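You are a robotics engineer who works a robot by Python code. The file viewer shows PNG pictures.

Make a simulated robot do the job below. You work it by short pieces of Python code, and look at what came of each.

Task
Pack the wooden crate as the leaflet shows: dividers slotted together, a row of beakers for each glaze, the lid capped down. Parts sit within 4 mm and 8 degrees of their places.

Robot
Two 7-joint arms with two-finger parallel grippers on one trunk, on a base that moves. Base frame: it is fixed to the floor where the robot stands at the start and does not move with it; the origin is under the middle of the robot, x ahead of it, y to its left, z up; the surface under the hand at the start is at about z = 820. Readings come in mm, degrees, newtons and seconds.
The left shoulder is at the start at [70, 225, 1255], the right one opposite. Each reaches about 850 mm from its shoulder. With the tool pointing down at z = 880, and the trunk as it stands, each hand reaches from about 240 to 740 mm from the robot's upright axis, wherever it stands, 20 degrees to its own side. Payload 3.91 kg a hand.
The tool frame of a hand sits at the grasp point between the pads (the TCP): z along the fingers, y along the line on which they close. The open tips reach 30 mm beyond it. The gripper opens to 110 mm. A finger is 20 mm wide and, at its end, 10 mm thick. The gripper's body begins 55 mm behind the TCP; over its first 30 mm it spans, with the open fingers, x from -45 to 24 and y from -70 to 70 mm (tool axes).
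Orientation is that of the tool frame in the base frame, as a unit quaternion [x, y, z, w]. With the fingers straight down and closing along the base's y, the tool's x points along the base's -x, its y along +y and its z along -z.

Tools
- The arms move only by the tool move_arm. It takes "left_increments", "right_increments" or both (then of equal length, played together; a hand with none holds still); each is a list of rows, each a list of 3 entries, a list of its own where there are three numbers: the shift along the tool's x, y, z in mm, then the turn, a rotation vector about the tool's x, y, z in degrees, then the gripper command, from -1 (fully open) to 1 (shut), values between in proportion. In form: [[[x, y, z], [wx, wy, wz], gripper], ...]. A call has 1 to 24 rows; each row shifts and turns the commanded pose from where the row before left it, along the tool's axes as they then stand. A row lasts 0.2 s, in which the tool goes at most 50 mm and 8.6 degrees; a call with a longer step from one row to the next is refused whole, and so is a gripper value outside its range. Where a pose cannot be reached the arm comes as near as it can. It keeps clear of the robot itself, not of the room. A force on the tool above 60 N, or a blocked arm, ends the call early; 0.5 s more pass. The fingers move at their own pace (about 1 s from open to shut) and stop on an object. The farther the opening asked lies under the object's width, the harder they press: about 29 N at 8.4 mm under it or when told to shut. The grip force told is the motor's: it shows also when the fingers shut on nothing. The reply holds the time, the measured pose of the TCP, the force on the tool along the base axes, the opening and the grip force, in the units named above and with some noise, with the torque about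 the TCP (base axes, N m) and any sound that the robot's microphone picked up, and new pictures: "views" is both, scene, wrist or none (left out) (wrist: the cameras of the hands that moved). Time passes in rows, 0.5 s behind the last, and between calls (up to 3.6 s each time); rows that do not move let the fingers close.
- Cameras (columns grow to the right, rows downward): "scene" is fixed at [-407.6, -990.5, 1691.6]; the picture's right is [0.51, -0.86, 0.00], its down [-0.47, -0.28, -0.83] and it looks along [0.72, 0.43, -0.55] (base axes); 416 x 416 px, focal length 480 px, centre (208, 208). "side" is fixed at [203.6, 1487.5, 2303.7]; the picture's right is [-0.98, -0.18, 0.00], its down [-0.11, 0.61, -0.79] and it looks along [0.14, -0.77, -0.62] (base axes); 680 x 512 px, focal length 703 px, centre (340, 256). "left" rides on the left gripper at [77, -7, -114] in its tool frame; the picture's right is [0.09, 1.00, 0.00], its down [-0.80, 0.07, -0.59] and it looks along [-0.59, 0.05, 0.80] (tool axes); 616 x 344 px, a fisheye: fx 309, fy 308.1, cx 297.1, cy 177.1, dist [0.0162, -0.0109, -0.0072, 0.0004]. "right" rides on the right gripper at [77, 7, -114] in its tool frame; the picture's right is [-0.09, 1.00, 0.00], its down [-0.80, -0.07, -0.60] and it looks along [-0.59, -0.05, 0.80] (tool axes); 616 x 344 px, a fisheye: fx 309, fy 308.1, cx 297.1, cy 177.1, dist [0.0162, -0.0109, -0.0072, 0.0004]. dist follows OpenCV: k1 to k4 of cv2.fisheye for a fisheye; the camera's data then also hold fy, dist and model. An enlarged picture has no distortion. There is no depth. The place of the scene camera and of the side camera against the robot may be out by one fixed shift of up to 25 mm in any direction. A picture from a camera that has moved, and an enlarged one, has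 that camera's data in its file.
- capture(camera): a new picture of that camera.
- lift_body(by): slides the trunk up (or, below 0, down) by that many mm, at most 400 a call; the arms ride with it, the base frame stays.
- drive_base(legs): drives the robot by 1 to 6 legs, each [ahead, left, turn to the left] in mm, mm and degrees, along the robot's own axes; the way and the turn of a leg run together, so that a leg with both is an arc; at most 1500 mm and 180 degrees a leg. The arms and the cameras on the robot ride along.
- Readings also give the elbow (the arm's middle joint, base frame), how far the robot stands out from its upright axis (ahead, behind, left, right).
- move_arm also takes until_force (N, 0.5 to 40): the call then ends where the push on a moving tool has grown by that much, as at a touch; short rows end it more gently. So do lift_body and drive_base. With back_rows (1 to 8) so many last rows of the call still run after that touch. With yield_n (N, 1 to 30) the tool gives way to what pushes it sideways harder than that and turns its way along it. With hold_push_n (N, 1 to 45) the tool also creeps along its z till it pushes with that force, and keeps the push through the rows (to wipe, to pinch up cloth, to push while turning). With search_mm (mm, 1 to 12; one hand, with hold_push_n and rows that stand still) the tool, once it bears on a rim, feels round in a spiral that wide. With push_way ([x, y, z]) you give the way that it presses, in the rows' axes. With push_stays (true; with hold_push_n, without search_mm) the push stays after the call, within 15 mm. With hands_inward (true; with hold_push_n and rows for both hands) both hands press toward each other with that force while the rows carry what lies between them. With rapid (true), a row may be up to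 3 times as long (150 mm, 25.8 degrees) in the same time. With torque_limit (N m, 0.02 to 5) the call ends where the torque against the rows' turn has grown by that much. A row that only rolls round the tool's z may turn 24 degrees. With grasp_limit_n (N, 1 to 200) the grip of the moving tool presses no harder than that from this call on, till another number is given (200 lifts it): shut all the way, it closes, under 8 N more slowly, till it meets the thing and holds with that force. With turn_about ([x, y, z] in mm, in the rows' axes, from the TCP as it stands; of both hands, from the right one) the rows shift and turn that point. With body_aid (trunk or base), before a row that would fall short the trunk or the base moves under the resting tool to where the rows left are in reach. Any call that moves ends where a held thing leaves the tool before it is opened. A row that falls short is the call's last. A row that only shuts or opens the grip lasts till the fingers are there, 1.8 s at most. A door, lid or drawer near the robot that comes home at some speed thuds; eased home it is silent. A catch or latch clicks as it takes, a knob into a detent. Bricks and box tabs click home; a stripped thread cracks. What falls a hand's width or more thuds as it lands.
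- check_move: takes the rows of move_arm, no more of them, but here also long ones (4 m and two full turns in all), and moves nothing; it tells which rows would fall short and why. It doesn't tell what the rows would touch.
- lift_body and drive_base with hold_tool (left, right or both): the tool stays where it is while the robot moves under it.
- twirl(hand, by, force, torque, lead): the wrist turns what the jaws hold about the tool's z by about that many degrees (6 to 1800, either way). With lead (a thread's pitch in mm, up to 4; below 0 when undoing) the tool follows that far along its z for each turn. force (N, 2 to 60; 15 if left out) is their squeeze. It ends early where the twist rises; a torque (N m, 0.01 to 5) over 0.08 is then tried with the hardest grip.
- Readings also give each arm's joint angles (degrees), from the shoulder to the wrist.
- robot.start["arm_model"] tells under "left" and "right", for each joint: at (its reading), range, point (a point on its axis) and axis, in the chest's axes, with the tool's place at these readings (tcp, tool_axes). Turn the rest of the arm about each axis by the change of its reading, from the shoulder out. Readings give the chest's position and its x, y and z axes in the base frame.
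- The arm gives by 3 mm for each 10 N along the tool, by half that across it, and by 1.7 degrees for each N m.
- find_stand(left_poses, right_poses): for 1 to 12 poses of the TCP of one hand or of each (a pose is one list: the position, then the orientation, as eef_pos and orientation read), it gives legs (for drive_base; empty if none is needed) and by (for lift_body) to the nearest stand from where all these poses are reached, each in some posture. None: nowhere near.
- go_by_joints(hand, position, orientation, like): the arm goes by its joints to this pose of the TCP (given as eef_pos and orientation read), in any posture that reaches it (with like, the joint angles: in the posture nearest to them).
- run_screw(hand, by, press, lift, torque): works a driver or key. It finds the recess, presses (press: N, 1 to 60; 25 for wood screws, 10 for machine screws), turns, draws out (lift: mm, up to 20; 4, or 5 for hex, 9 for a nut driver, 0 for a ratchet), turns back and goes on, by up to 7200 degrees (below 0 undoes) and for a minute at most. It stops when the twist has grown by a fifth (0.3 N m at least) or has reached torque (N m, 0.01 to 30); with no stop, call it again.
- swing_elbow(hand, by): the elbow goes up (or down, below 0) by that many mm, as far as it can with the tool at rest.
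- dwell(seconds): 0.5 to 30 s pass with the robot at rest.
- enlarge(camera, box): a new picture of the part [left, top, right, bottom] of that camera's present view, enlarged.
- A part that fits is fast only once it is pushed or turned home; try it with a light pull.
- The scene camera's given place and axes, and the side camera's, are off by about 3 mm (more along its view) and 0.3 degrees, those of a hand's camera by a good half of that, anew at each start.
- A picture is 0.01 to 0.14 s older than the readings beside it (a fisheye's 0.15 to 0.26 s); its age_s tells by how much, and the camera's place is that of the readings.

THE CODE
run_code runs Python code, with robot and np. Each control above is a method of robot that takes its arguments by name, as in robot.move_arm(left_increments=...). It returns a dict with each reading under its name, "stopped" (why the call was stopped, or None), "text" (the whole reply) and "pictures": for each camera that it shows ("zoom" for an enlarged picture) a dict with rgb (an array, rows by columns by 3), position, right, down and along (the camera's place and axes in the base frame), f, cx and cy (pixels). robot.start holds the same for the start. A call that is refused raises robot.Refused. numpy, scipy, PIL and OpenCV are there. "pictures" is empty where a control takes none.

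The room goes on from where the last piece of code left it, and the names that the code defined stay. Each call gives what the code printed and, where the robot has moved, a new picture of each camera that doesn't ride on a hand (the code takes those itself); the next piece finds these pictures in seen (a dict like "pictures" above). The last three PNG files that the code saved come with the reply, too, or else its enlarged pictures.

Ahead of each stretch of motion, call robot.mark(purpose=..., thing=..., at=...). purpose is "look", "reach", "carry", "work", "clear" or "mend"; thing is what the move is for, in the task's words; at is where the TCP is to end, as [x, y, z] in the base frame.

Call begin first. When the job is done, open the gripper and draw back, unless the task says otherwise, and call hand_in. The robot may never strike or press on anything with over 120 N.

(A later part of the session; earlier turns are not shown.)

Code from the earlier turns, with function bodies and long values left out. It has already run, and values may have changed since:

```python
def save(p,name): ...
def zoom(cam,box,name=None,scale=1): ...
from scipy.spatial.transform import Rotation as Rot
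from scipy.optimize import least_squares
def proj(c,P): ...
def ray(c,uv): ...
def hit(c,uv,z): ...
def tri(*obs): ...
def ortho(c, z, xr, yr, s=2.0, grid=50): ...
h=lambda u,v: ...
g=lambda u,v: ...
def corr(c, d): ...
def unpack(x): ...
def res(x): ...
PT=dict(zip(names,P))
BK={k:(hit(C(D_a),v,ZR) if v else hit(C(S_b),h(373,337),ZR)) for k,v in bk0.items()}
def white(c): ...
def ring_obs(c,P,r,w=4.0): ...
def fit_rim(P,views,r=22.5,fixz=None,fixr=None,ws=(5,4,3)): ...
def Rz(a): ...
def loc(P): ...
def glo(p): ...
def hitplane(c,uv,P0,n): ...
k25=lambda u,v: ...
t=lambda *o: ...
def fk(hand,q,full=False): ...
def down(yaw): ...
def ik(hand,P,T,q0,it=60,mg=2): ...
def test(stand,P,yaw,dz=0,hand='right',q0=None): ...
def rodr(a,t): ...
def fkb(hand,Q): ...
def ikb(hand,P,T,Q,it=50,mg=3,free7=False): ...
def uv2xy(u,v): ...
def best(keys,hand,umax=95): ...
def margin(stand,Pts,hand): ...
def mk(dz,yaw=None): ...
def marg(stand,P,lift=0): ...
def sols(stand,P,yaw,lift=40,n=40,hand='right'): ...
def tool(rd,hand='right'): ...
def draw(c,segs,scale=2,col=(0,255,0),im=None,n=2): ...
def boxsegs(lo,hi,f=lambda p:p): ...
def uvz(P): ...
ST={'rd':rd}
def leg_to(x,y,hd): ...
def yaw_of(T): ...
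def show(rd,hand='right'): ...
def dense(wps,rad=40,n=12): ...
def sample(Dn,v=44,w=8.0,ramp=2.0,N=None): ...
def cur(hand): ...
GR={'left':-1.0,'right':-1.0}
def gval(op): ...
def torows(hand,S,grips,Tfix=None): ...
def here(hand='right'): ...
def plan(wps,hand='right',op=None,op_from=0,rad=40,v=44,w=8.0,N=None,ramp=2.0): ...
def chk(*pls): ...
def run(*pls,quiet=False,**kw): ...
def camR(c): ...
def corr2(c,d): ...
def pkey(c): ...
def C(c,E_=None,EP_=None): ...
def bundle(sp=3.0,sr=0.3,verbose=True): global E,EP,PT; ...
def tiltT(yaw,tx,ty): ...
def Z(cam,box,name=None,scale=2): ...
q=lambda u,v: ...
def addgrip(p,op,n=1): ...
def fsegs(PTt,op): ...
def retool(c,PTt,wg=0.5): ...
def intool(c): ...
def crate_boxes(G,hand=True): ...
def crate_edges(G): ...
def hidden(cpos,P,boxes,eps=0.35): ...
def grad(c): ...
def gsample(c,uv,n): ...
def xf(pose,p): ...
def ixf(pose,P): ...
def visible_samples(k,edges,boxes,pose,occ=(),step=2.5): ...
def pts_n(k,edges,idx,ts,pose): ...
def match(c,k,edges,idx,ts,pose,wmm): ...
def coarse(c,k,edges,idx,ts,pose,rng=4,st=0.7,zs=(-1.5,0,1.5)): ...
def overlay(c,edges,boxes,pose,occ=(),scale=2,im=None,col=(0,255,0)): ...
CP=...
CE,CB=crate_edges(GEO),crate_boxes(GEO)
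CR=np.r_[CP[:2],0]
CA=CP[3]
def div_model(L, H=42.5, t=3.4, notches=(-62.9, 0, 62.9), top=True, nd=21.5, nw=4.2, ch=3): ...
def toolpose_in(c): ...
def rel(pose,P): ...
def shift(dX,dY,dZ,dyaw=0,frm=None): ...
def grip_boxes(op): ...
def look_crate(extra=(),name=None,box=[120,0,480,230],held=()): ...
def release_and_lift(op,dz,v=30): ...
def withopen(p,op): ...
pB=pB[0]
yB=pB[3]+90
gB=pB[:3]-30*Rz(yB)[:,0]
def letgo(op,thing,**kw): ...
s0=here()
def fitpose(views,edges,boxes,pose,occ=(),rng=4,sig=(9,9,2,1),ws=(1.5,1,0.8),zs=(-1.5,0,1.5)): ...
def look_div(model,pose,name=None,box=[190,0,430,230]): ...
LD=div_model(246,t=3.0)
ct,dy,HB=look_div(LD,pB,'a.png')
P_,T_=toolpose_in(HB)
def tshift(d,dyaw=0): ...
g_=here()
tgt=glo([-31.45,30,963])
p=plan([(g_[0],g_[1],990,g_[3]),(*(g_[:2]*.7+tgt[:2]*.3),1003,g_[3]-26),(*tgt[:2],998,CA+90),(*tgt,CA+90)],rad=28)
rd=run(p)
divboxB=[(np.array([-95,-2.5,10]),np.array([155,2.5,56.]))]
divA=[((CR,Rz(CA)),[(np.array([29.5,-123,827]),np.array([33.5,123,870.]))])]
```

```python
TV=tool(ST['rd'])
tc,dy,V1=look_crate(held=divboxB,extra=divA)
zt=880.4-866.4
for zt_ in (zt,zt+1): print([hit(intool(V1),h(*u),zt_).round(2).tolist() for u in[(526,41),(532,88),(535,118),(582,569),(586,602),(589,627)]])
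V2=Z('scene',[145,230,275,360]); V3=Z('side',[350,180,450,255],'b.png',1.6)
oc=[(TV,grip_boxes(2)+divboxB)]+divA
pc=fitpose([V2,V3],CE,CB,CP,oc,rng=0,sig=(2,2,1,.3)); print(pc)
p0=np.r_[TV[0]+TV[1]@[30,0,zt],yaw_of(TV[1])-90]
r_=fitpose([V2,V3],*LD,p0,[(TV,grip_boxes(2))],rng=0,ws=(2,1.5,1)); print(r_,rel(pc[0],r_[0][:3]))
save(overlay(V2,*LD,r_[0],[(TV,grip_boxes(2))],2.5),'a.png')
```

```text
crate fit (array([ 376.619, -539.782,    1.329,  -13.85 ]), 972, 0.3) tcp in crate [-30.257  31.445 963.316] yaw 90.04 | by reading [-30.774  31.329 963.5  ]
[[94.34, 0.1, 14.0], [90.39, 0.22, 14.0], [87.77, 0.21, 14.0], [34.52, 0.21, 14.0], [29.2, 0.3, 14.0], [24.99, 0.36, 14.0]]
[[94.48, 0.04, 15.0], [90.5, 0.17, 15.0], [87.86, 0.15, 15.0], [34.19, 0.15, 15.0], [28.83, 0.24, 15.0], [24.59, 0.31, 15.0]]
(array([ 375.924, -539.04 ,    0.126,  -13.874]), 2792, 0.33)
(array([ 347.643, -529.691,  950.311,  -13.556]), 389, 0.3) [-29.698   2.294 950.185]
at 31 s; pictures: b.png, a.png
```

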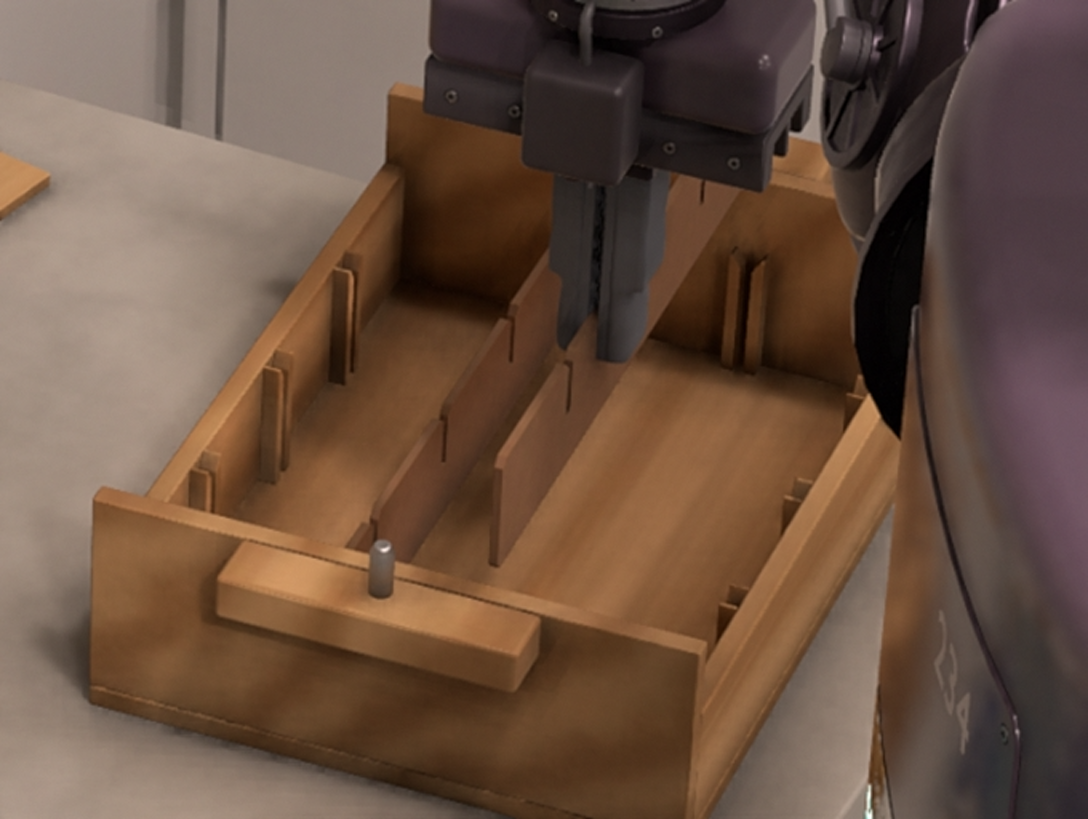

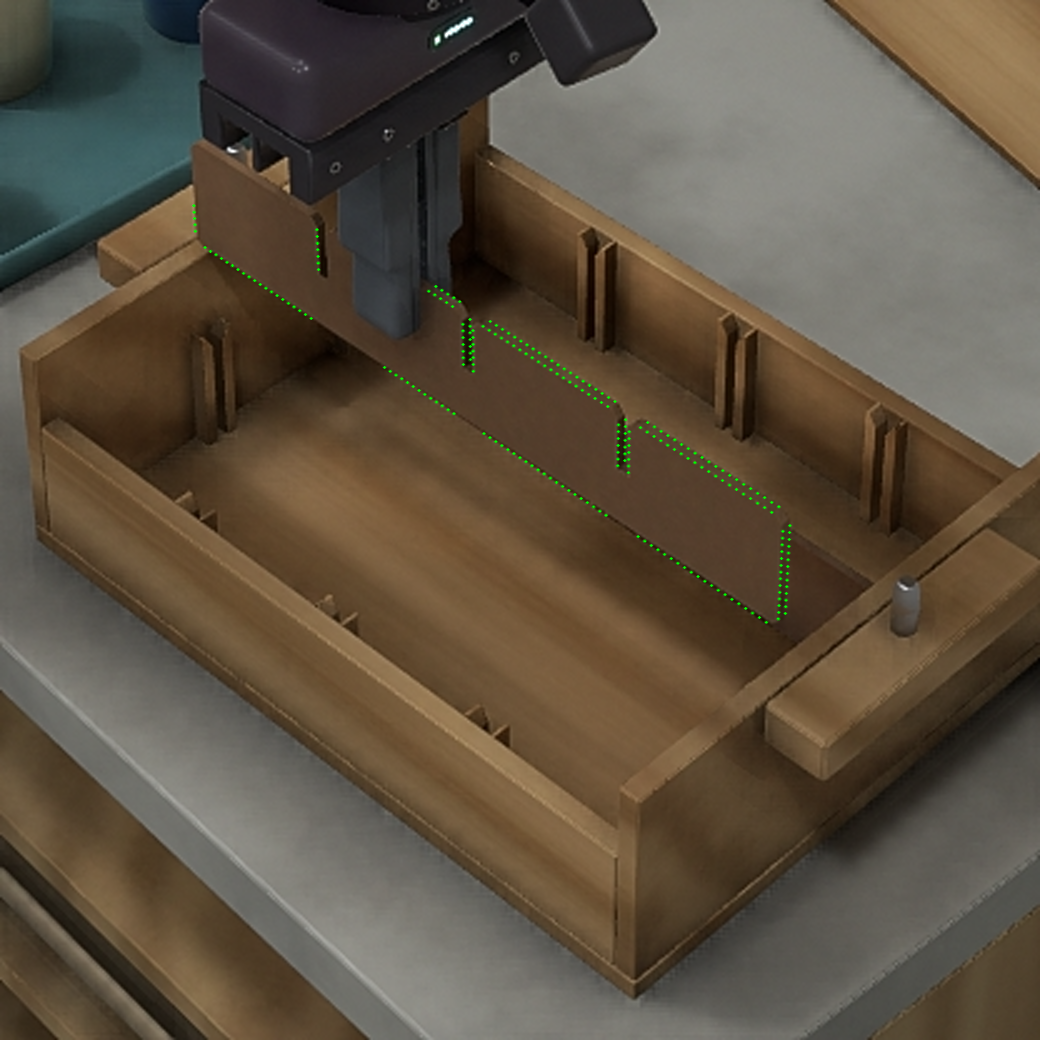

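```python
s0=here()
rd=run(plan([shift(-1.2,-2.1,-4,-0.1),shift(-1.2,-2.1,881.3-s0[2],-0.1)],v=5,rad=2,ramp=1),until_force=6)
tc,dy,V4=look_crate(name='a.png',held=divboxB,extra=divA)
V5=Z('scene',[145,230,275,360],'b.png',2.5); V6=Z('side',[350,180,450,255],'c.png',1.6)
```

```text
t 35.7 pos [ 353.  -505.6  884.1] yaw 76.03 tilt [-0.14  0.18] F [-0.3, 1.0, 0.8] open 1.9 grip 29.5 q [16.7, 113.3, -88.7, 92.8, -18.9, 19.8, 19.6] chest z 1295.0 stop stopped in row 18 (right hand): the force on the tool changed by as much as was asked; the commanded pose now lies on the row's line, as far along as the tool got
   > right joints allow a turn about the tool's z of: [170.0, -230.0]
   > stopped in row 18 (right hand): the force on the tool changed by as much as was asked; the commanded pose now lies on the row's line, as far along as the tool got
    err [ 0.77 -2.65  2.8 ] yaw err -0.06
crate fit (array([ 376.385, -540.871,    0.724,  -14.004]), 477, 0.3) tcp in crate [-30.958  28.729 883.21 ] yaw 90.04 | by reading [-30.594  26.841 884.1  ]
at 36 s; pictures: scene, side, a.png, b.png, c.png
```

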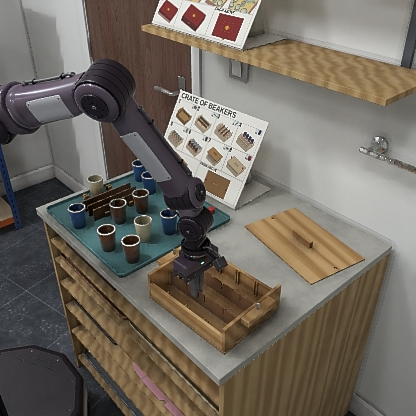

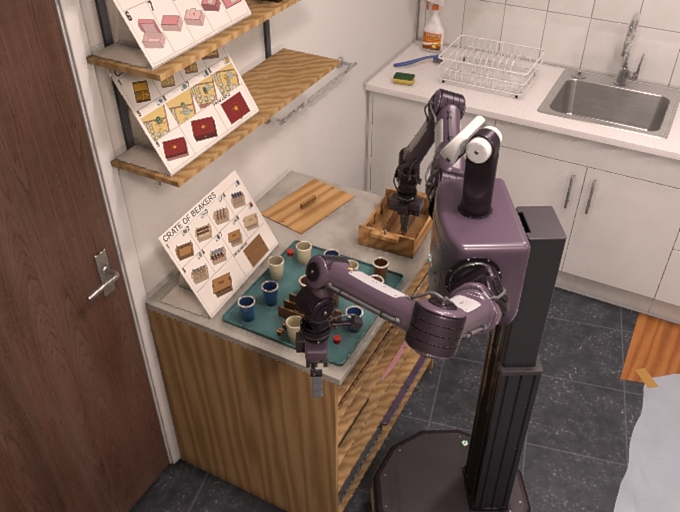

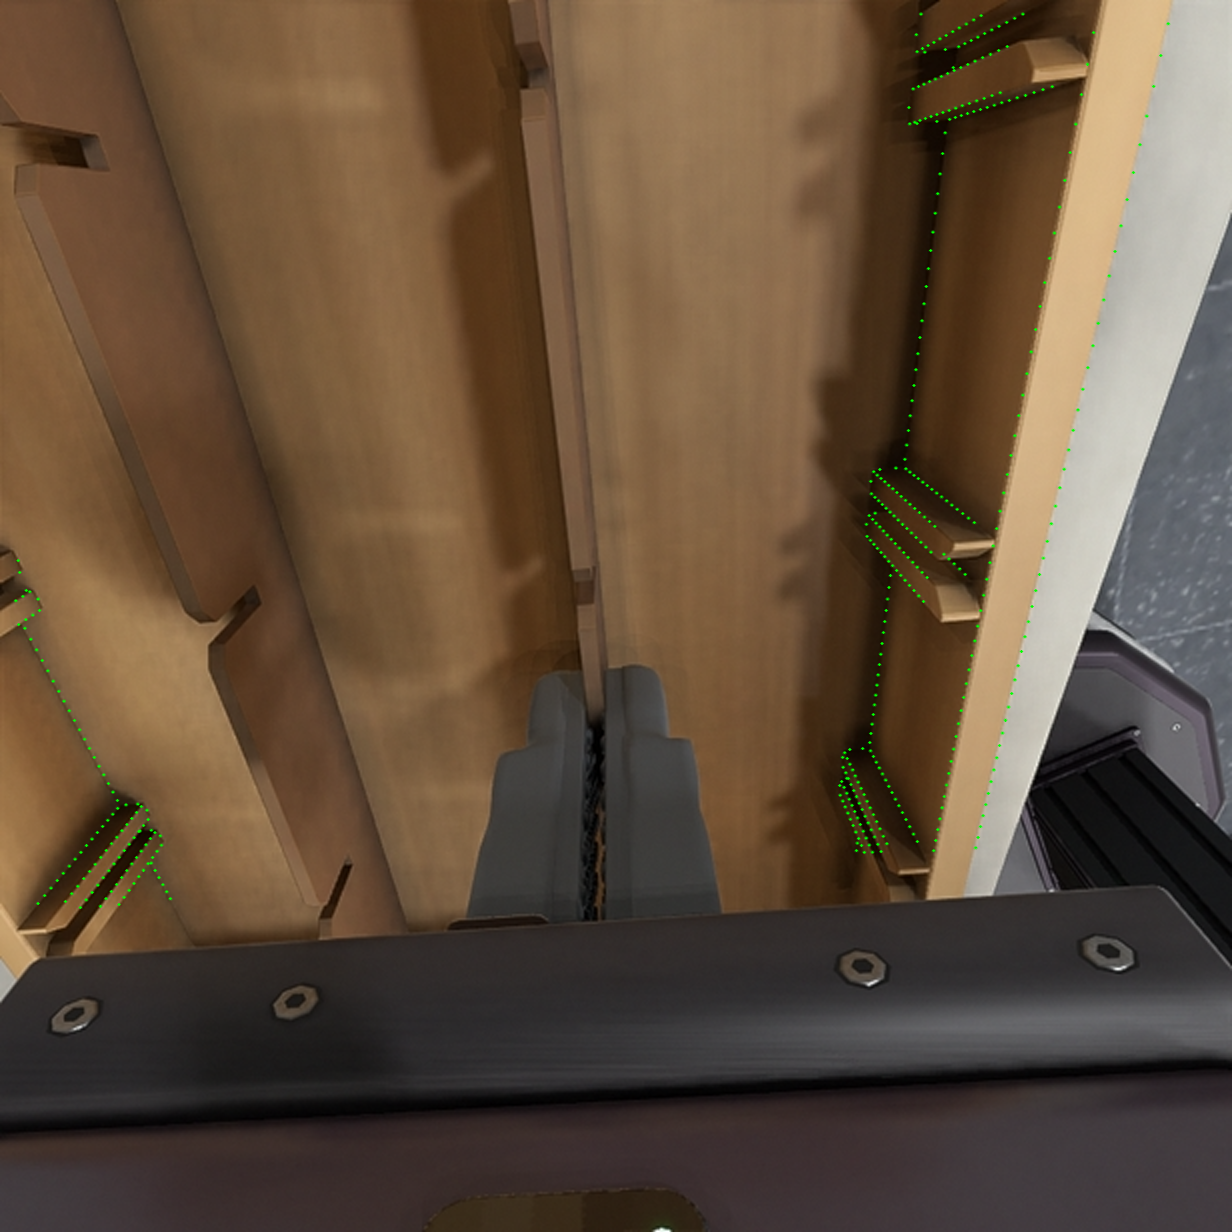

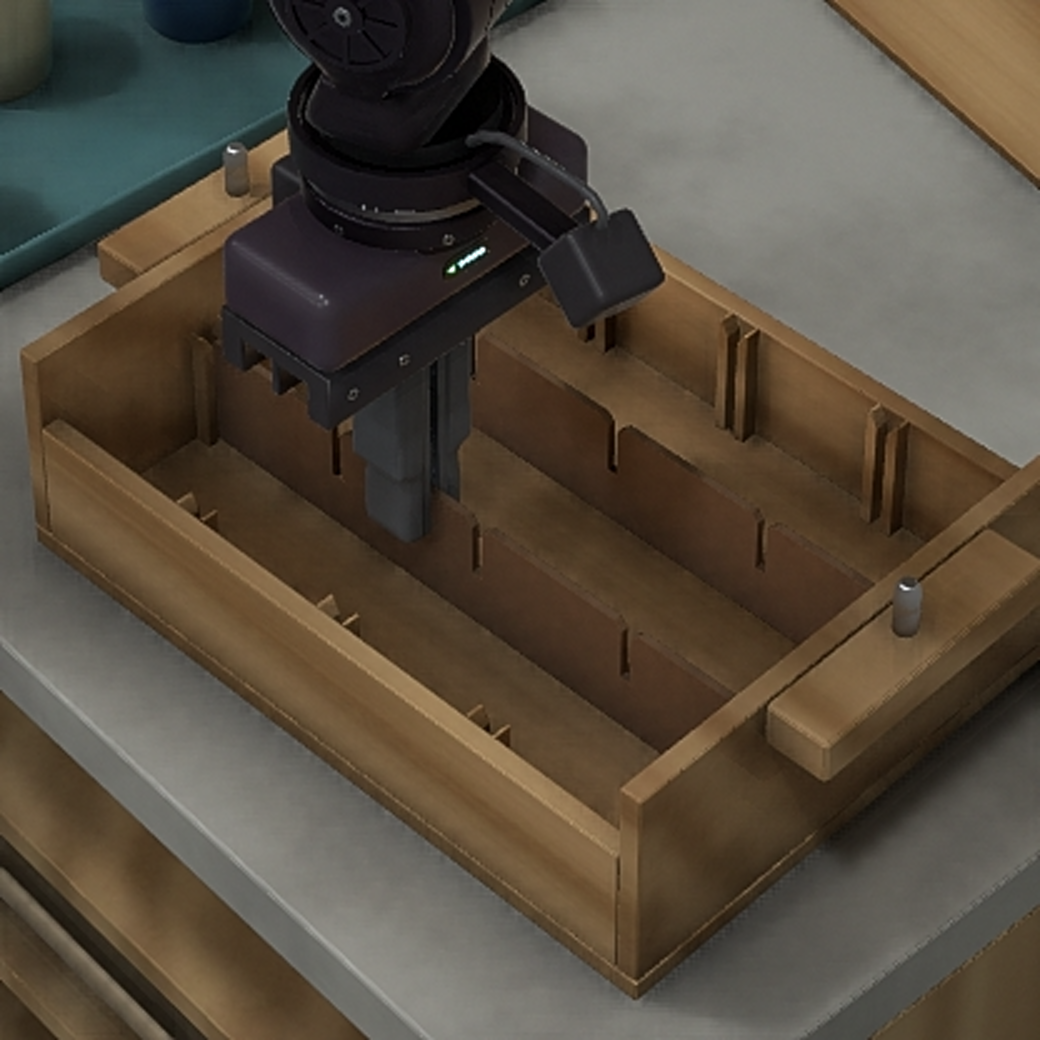

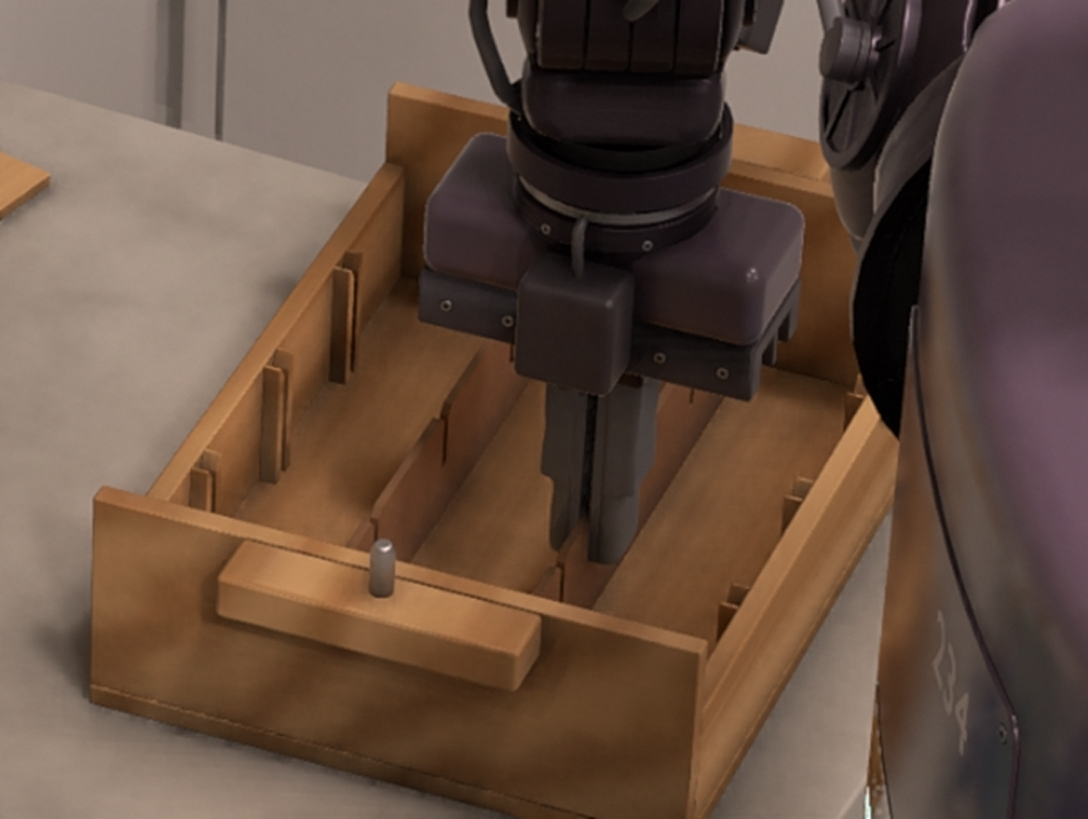

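```python
def torows(hand,S,grips,gain=0.5):
    P,T=cur(hand); rows=[]; Rfix=T@down(yaw_of(T)).T
    rv=Rot.from_matrix(Rfix).as_rotvec()*gain; n=len(S); T=Rot.from_rotvec(rv).as_matrix()@down(yaw_of(T))
    for i,(s,gv) in enumerate(zip(S,grips)):
        Tn=Rot.from_rotvec(rv*max(0,1-(i+1)/min(n,4))).as_matrix()@down(s[3]); Pn=s[:3]
        rows.append([(T.T@(Pn-P)).round(3).tolist(),np.degrees(Rot.from_matrix(T.T@Tn).as_rotvec()).round(4).tolist(),float(gv)]); P,T=Pn,Tn
    return rows,(P.copy(),T)
s0=here(); robot.mark(purpose='clear',thing='long divider',at=[float(v) for v in s0[:3]])
rd=ST['rd']=robot.move_arm(right_increments=[[[-1.4,0,0],[0,0,0],1.0],[[0,0,0],[0,0,0],1.0],[[0,0,0],[0,0,0],gval(16)]]); GR['right']=gval(16); show(rd)
SDv=div_model(183.5,t=3.0,notches=(-31.45,31.45),top=False)
PS={}
for k in('s1','s2','s3'):
    a,b=PT[k+'n'],PT[k+'f']; m=(a+b)/2; y=np.degrees(np.arctan2(*(b-a)[[1,0]])); PS[k]=np.r_[m[:2],866.4,y-90]; print(k,PS[k],np.linalg.norm(b-a))
def goto_div(k):
    ps=PS[k]; yS=ps[3]+90; g=ps[:3]+2*Rz(yS)[:,0]; s0=here()
    p=plan([(s0[0],s0[1],970,s0[3]),(*(s0[:2]*.5+g[:2]*.5),985,(s0[3]+yS+180)/2),(g[0],g[1],970,yS+180),(g[0],g[1],915,yS+180)],rad=35)
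    r=chk(p); assert 'every row' in r['text']
    robot.mark(purpose='reach',thing='cross divider',at=[float(g[0]),float(g[1]),878]); return run(p)
rd=goto_div('s1')
ct,dy,HS=look_div(SDv,PS['s1'],'a.png',box=[150,0,470,200])
```

```text
t 37.1 pos [ 352.5 -502.4  883.2] yaw 76.03 tilt [-0.14  0.18] F [0.4, 0.2, 0.0] open 16.0 grip 0.0 q [16.7, 113.5, -88.6, 93.4, -19.0, 19.4, 19.7] chest z 1295.0 stop None
   > right joints allow a turn about the tool's z of: [170.0, -230.0]
s1 [ 580.673  -63.458  866.4   -107.53 ] 181.2830333559688
s2 [ 590.897  -32.223  866.4   -107.586] 181.77713053481082
s3 [ 600.634   -1.011  866.4   -107.605] 181.48834682545188
16 rows; every row is in reach
t 41.5 pos [582.3 -64.5 917.9] yaw 162.51 tilt [0.15 0.21] F [-0.9, -0.5, 0.2] open 16.0 grip 0.1 q [-61.5, 142.0, 25.4, 109.1, -40.2, 7.6, 0.9] chest z 1298.0 stop None
   > right joints allow a turn about the tool's z of: [170.0, -170.0]
    err [-0.28 -0.44  2.9 ] yaw err 0.04
divider fit (array([ 577.642,  -62.262,  866.4  , -107.688]), 194, 0.33) centre in tool [-4.705 -0.384 51.909] yaw off -0.20
at 41 s; pictures: scene, side, a.png
```

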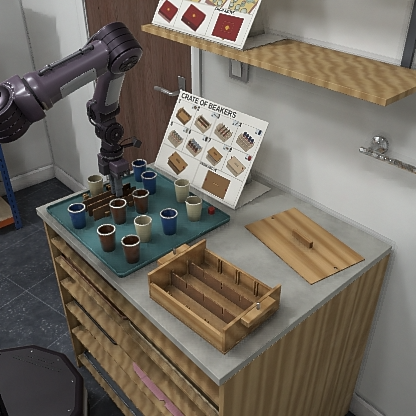

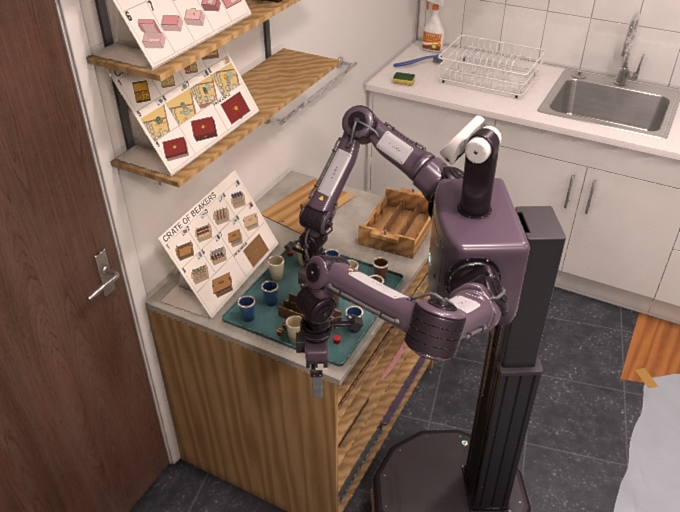

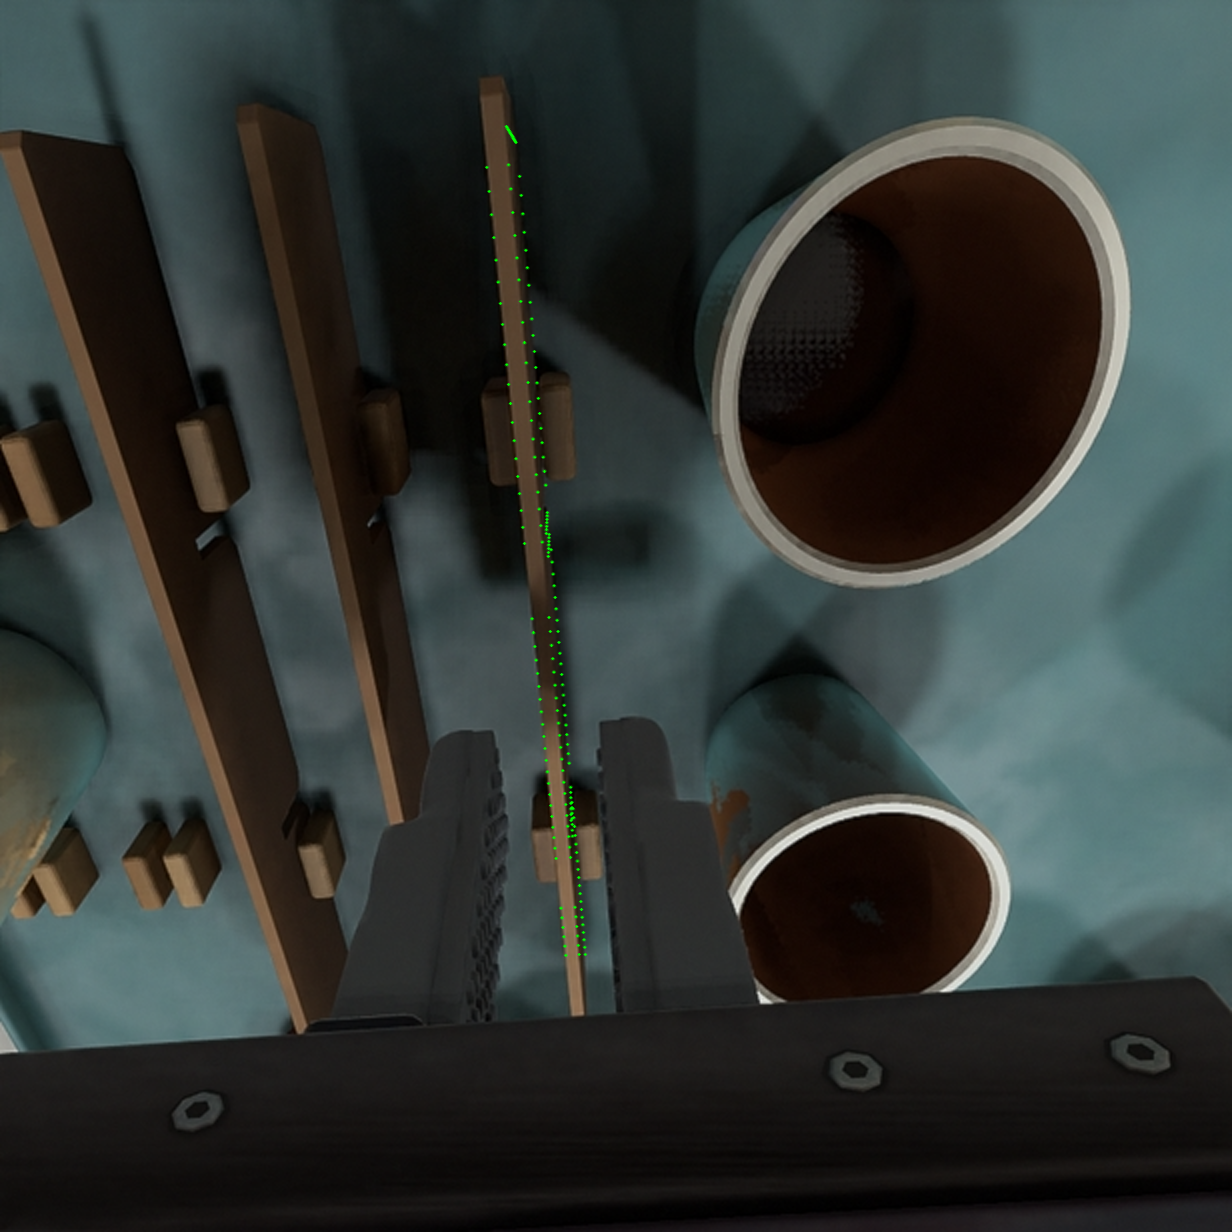

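```python
P_,T_=toolpose_in(HS)
print(T_.T@(hit(C(HS),h(491,78),864)-P_),T_.T@(hit(C(HS),h(493,94),866.4)-P_))
print(ST['rd']['right_elbow'])
p=plan([tshift([0,-0.4,12],-0.15),tshift([0,-0.4,40],-0.15)],v=18,rad=8); chk(p)
for k in ('s2','s3'):
    g=PS[k]; p=plan([(g[0],g[1],950,162.5),(g[0],g[1],878,162.5)]); chk(p)
p=plan([(*BK['b1'][:2],990,76),(*BK['b1'][:2],905,76)]); chk(p)
p=plan([(*BK['c4'][:2],990,76),(*BK['c4'][:2],905,76)]); chk(p)
```

```text
[91.937  0.115 54.439] [90.121  0.279 52.035]
[465.9, -229.5, 1398.4]
5 rows; right hand would fall short: row 5 (row 5: joint 1, 2 at its end (1 is at the shoulder); short by 6.0 mm and 0.0 degrees; another posture of the arm reaches the last pose; with body_aid the robot looks for a place from which the rows are in reach)
5 rows; right hand would fall short: row 4, 5 (row 4: joint 1, 2 at its end (1 is at the shoulder); short by 24.0 mm and 0.0 degrees; another posture of the arm reaches the last pose; with body_aid the robot looks for a place from which the rows are in reach)
5 rows; right hand would fall short: row 3, 4, 5 (row 3: joint 1, 2 at its end (1 is at the shoulder); short by 17.0 mm and 0.0 degrees; another posture of the arm reaches the last pose; with body_aid the robot looks for a place from which the rows are in reach)
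15 rows; right hand would fall short: row 6, 7, 8, 9, 10, 11, 12, 13, 14, 15 (row 6: joint 1, 2 at its end (1 is at the shoulder); short by 8.0 mm and 3.0 degrees; another posture of the arm reaches the last pose; with body_aid the robot looks for a place from which the rows are in reach)
15 rows; right hand would fall short: row 9, 10, 11, 12, 13, 14, 15 (row 9: joint 1, 2 at its end (1 is at the shoulder); short by 5.0 mm and 2.0 degrees; another posture of the arm reaches the last pose; with body_aid the robot looks for a place from which the rows are in reach)
at 41 s; pictures: scene, side
```

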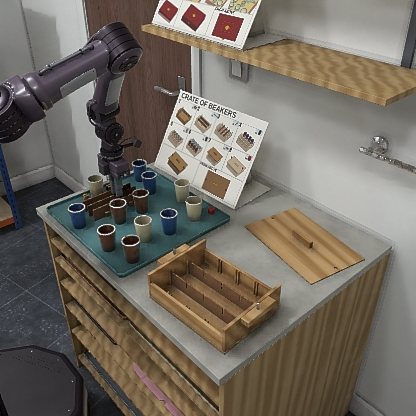

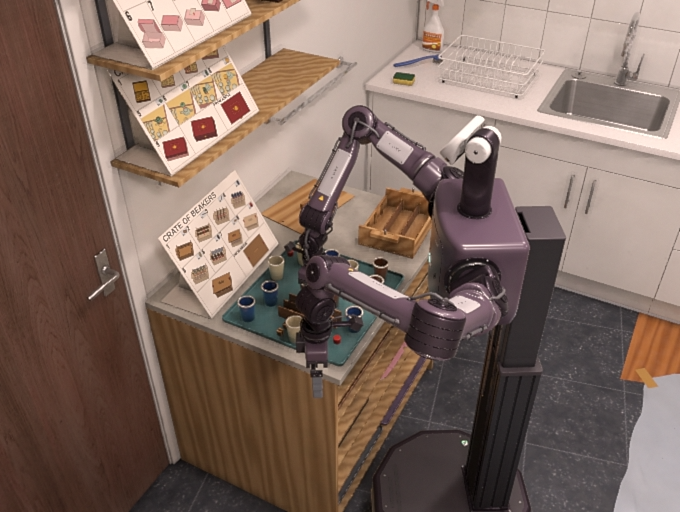

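```python
rd=ST['rd']=robot.lift_body(by=-40); show(rd)
ct,dy,HS=look_div(SDv,PS['s1']+[2.5,-0.8,0,0],'a.png',box=[150,0,470,200])
```

```text
t 42.6 pos [581.4 -65.7 878.4] yaw 162.51 tilt [0.26 0.19] F [-0.7, 0.0, 0.3] open 16.0 grip 0.1 q [-61.3, 141.9, 25.4, 109.2, -40.2, 7.6, 0.9] chest z 1256.8 stop None
divider fit (array([ 581.416,  -63.998,  866.399, -107.621]), 172, 0.34) centre in tool [-0.411 -1.036 11.742] yaw off -0.13
at 43 s; pictures: scene, side, a.png
```

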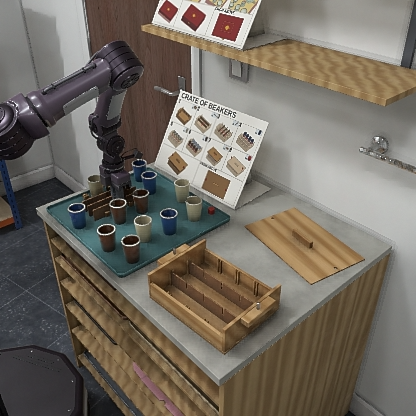

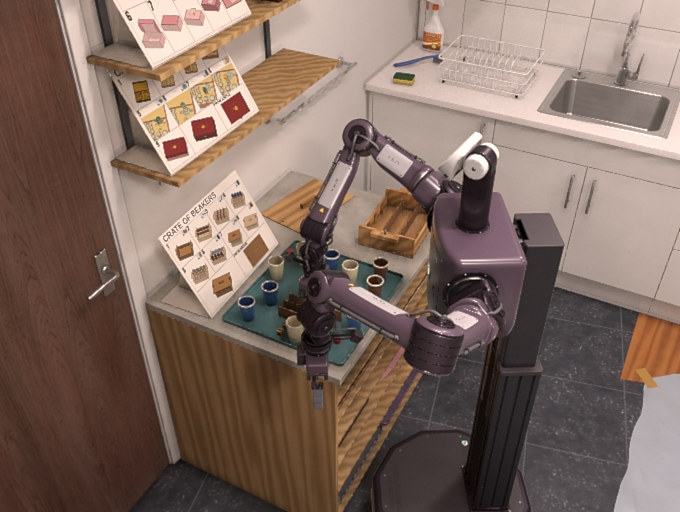

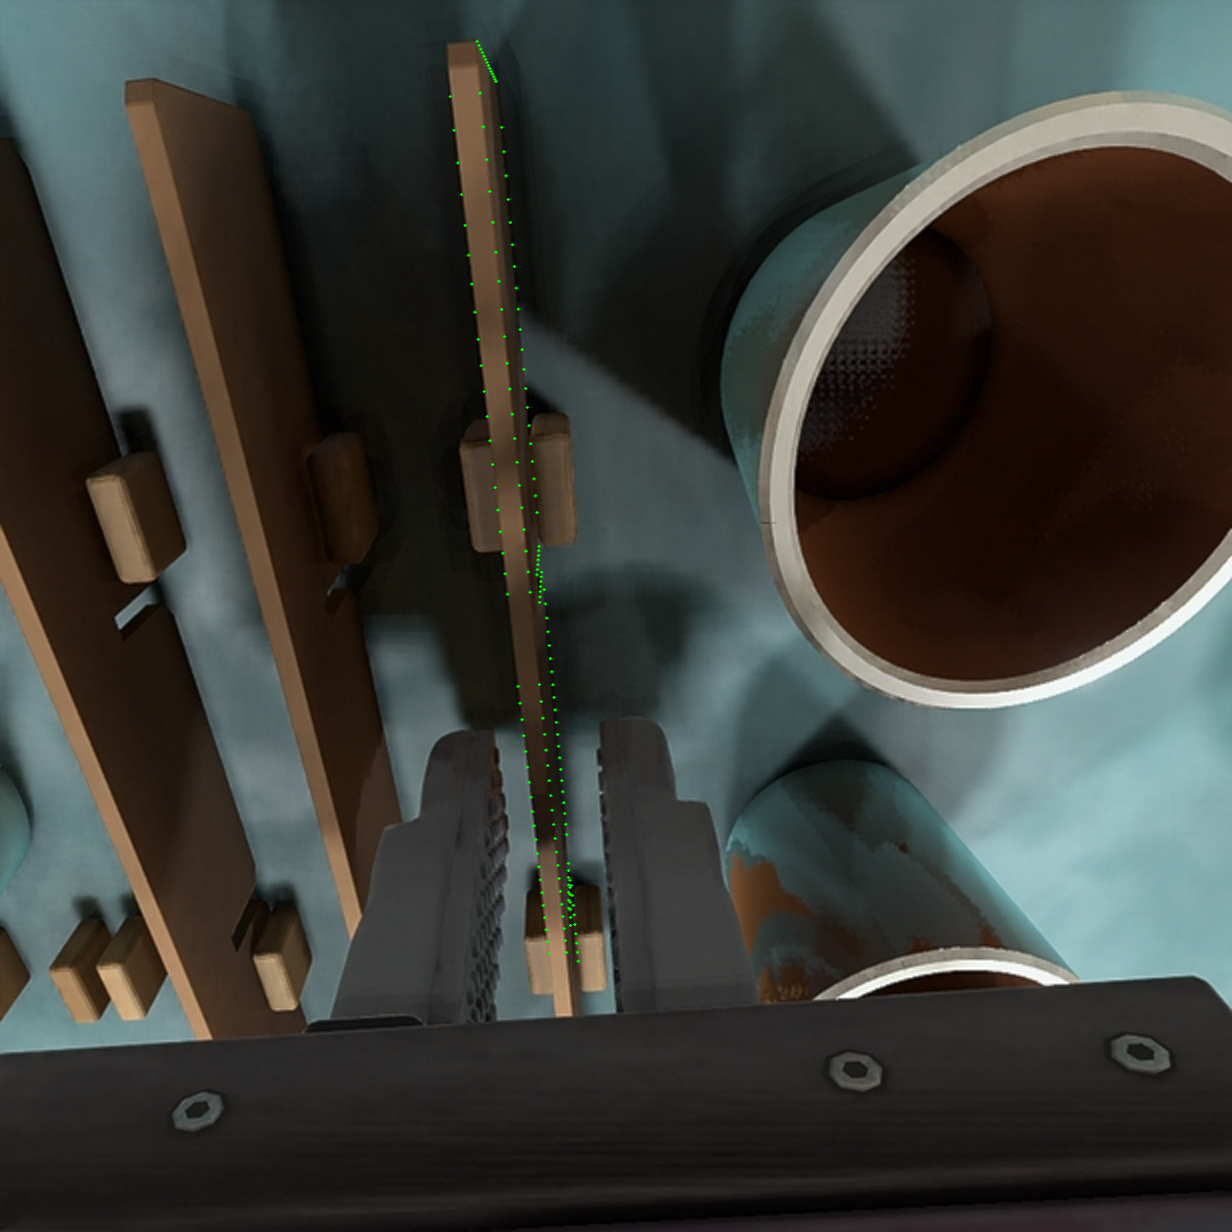

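```python
rd=ST['rd']=robot.move_arm(right_increments=[[[0,-0.7,0],[0,0,0],gval(12)],[[0,0,0],[0,0,0],1.0]]); GR['right']=1.0; show(rd)
assert 0.5<rd['right_opening']<4
tgt=glo([0.4,-62.9,936]); robot.mark(purpose='carry',thing='cross divider',at=[float(tgt[0]),float(tgt[1]),882])
rd=ST['rd']=robot.lift_body(by=40); show(rd)
def carry_short(tgt):
    g_=here()
    p=plan([(g_[0],g_[1],990,g_[3]),(*(g_[:2]*.4+tgt[:2]*.6),1000,g_[3]+2),(*tgt[:2],985,CA+180),(*tgt,CA+180)],rad=30)
    r=chk(p); assert 'every row' in r['text']; return run(p)
rd=carry_short(tgt)
divboxS=[(np.array([-95,-2.5,10]),np.array([95,2.5,56.]))]
DIVS=[(np.array([x-2,-123,827]),np.array([x+2,123,870.])) for x in(31.45,-31.45)]
divAB=[((CR,Rz(CA)),DIVS)]
tc,dy,V1=look_crate(name='a.png',held=divboxS,extra=divAB,box=[150,0,470,200])
V2=Z('scene',[175,245,275,345],'b.png',2.5); V3=Z('side',[350,180,450,255],'c.png',1.6)
```

```text
t 43.4 pos [581.2 -64.4 878.9] yaw 162.51 tilt [0.13 0.1 ] F [0.8, 0.2, 0.3] open 1.8 grip 29.1 q [-61.3, 142.1, 25.4, 109.2, -40.3, 7.7, 1.0] chest z 1256.8 stop None
   > right joints allow a turn about the tool's z of: [170.0, -170.0]
t 44.5 pos [582.  -65.6 917.8] yaw 162.51 tilt [0.02 0.11] F [0.4, 0.7, -0.3] open 1.8 grip 29.6 q [-61.1, 142.1, 25.2, 109.2, -40.1, 7.8, 1.0] chest z 1295.0 stop None
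18 rows; every row is in reach
t 48.6 pos [ 360.2 -599.8  933.1] yaw 166.22 tilt [0.35 0.07] F [0.0, 0.0, 0.0] open 1.8 grip 29.5 q [8.0, 112.2, -84.9, 74.3, -15.5, 37.1, -71.9] chest z 1296.3 stop None
   > right joints allow a turn about the tool's z of: [290.0, -150.0]
    err [-1.4   0.35 -2.9 ] yaw err 0.07
crate fit (array([ 376.22 , -538.373,    0.647,  -13.875]), 581, 0.34) tcp in crate [ -1.03  -63.277 932.344] yaw -179.91 | by reading [ -1.047 -62.894 933.1  ]
at 49 s; pictures: scene, side, a.png, b.png, c.png
```

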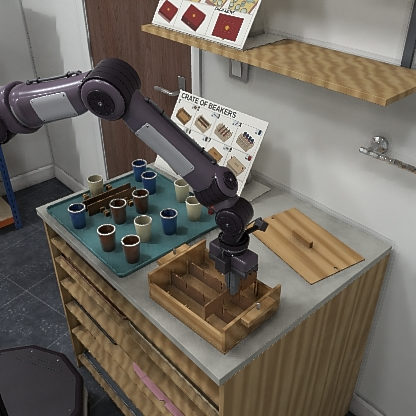

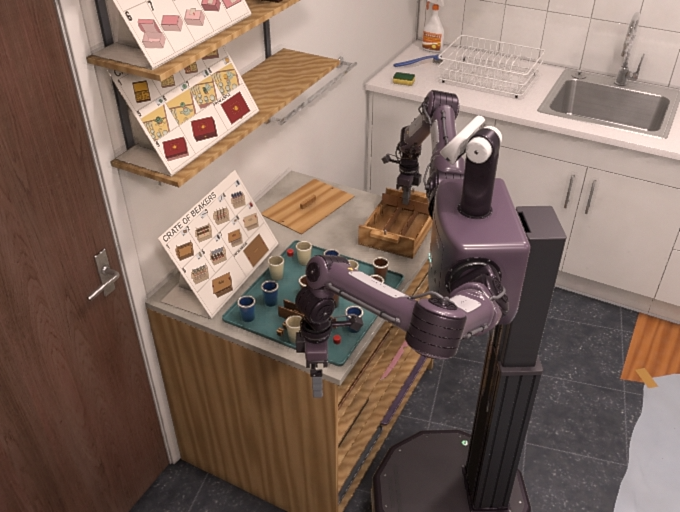

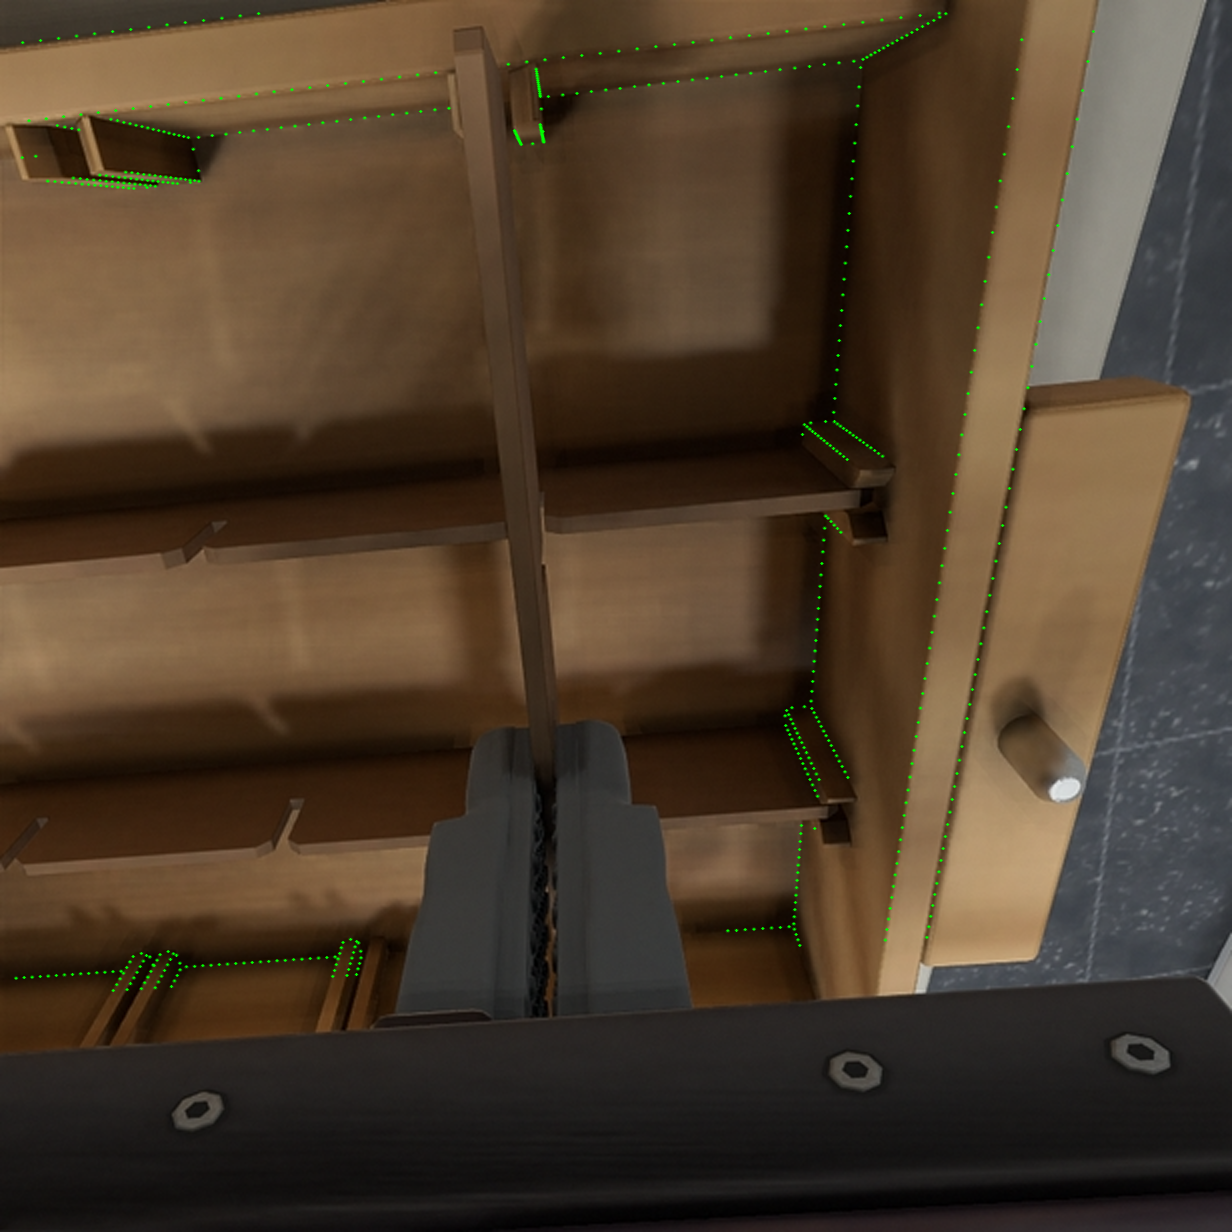

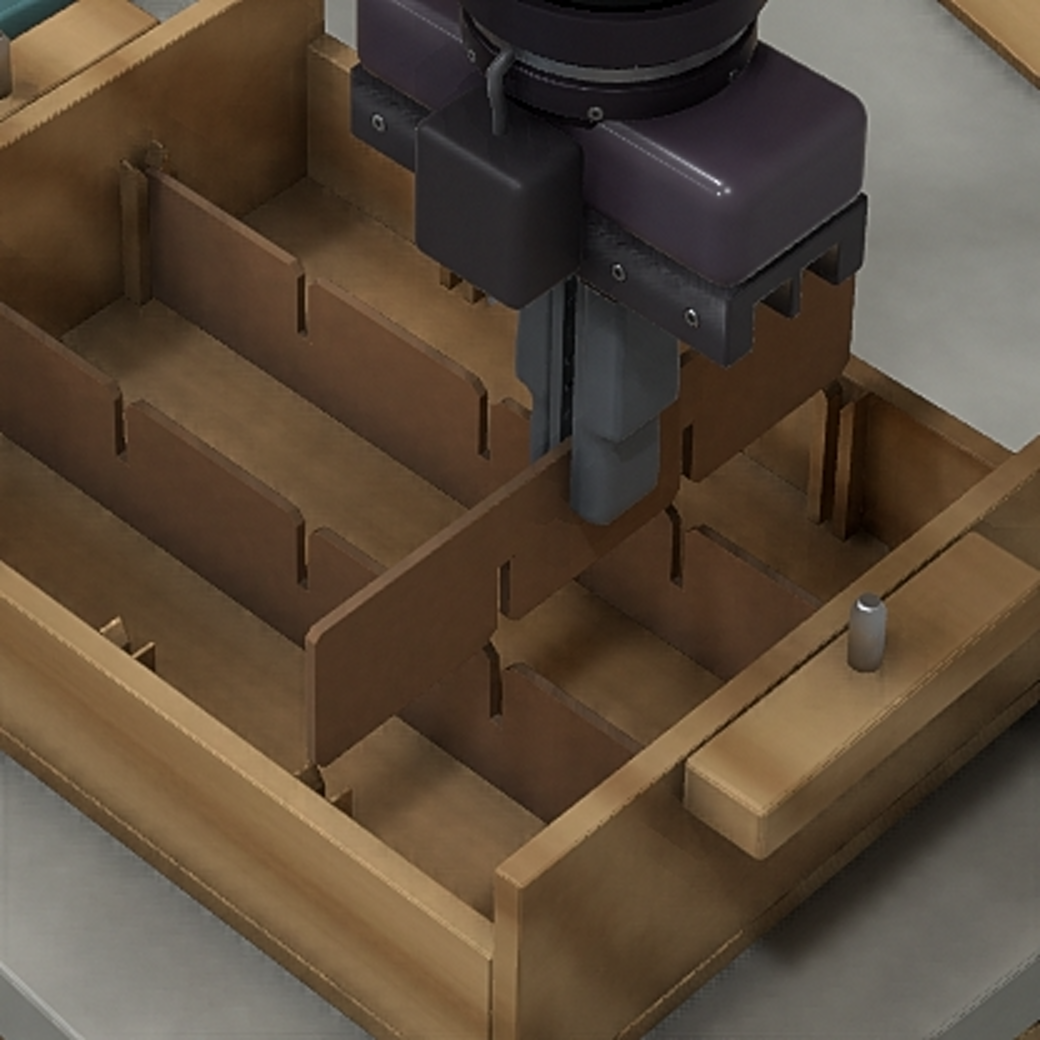

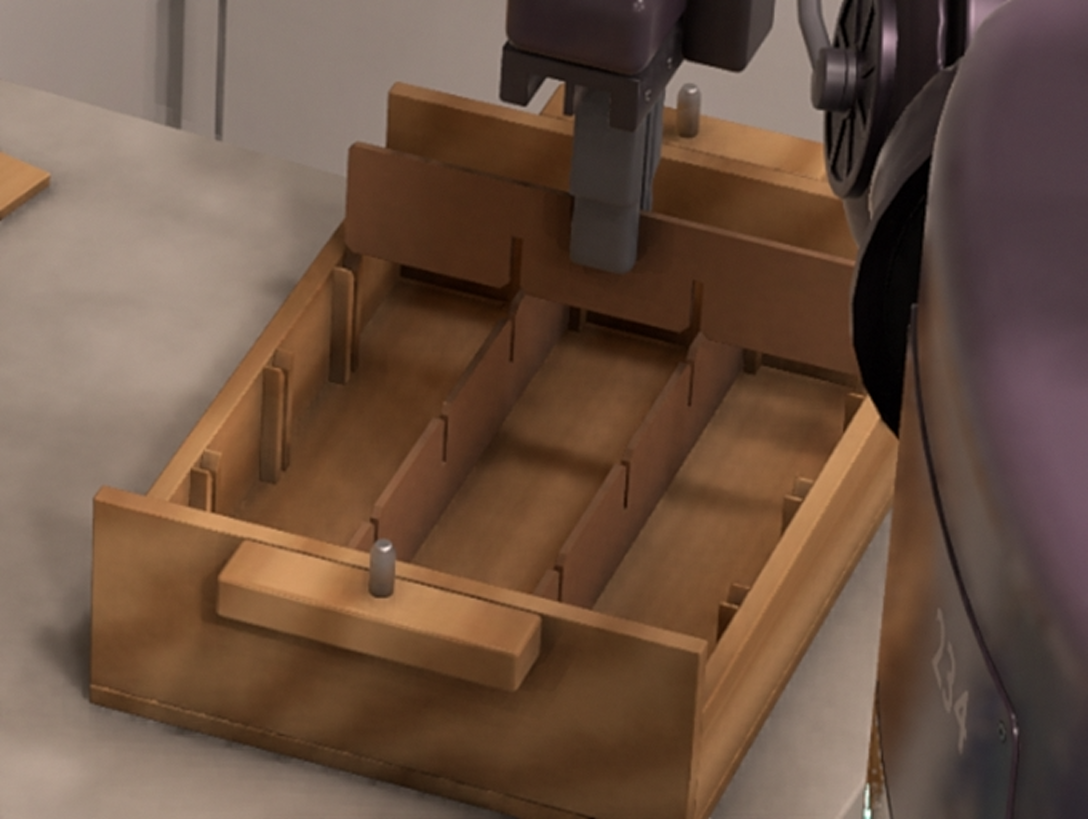

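```python
def fixed_div(model,ctool,held,views):
    TV=tool(ST['rd']); oc=[(TV,grip_boxes(2)+held)]+divAB
    pc=fitpose(views,CE,CB,CP,oc,rng=0,sig=(2,2,1,.3))
    p0=np.r_[TV[0]+TV[1]@ctool,yaw_of(TV[1])-90]
    r_=fitpose(views,*model,p0,[(TV,grip_boxes(2))],rng=0,ws=(2,1.5,1),sig=(2,2,1,.3)); o=rel(pc[0],r_[0][:3]); dy=(r_[0][3]-pc[0][3])%180-90
    print('fixed cams: crate',pc[0],'divider in crate',o,'yaw %.2f'%dy); return o,dy
end=hit(intool(V1),h(468,30),12.3+2.3); print('end in tool',end,'centre',end[0]-91.75)
o,dy2=fixed_div(SDv,[0.4,0,12.3],divboxS,[V2,V3])
print('hand: X',tc[0]+end[0]-91.75,'Y',tc[1])
```

```text
end in tool [91.993  0.026 14.6  ] centre 0.24273373694876454
fixed cams: crate [ 375.829 -539.513    0.227  -13.843] divider in crate [ -0.669 -62.468 920.116] yaw -0.06
hand: X -0.787179854673397 Y -63.277107806786425
at 49 s; pictures: none, as the robot has not moved
```

```python
s0=here()
rd=run(plan([shift(0.6,0,-3),shift(0.6,0,879.5-s0[2])],v=4,rad=2,ramp=1),until_force=8)
tc,dy,V1=look_crate(name='a.png',held=divboxS,extra=divAB,box=[150,0,470,200])
V2=Z('scene',[175,245,275,345],'b.png',2.5)
```

```text
t 51.9 pos [ 363.3 -600.2  881.6] yaw 166.33 tilt [-0.01 -0.11] F [0.7, -2.5, 1.6] open 1.8 grip 29.1 q [6.8, 104.0, -84.6, 68.5, -14.6, 34.7, -71.5] chest z 1296.3 stop None
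   > right joints allow a turn about the tool's z of: [310.0, -140.0]
    err [ 2.52 -0.26  2.1 ] yaw err 0.11
crate fit (array([ 377.22 , -540.095,    1.208,  -13.653]), 316, 0.33) tcp in crate [  0.712 -62.313 881.076] yaw 179.99 | by reading [  2.059 -62.54  881.6  ]
at 52 s; pictures: scene, side, a.png, b.png
```

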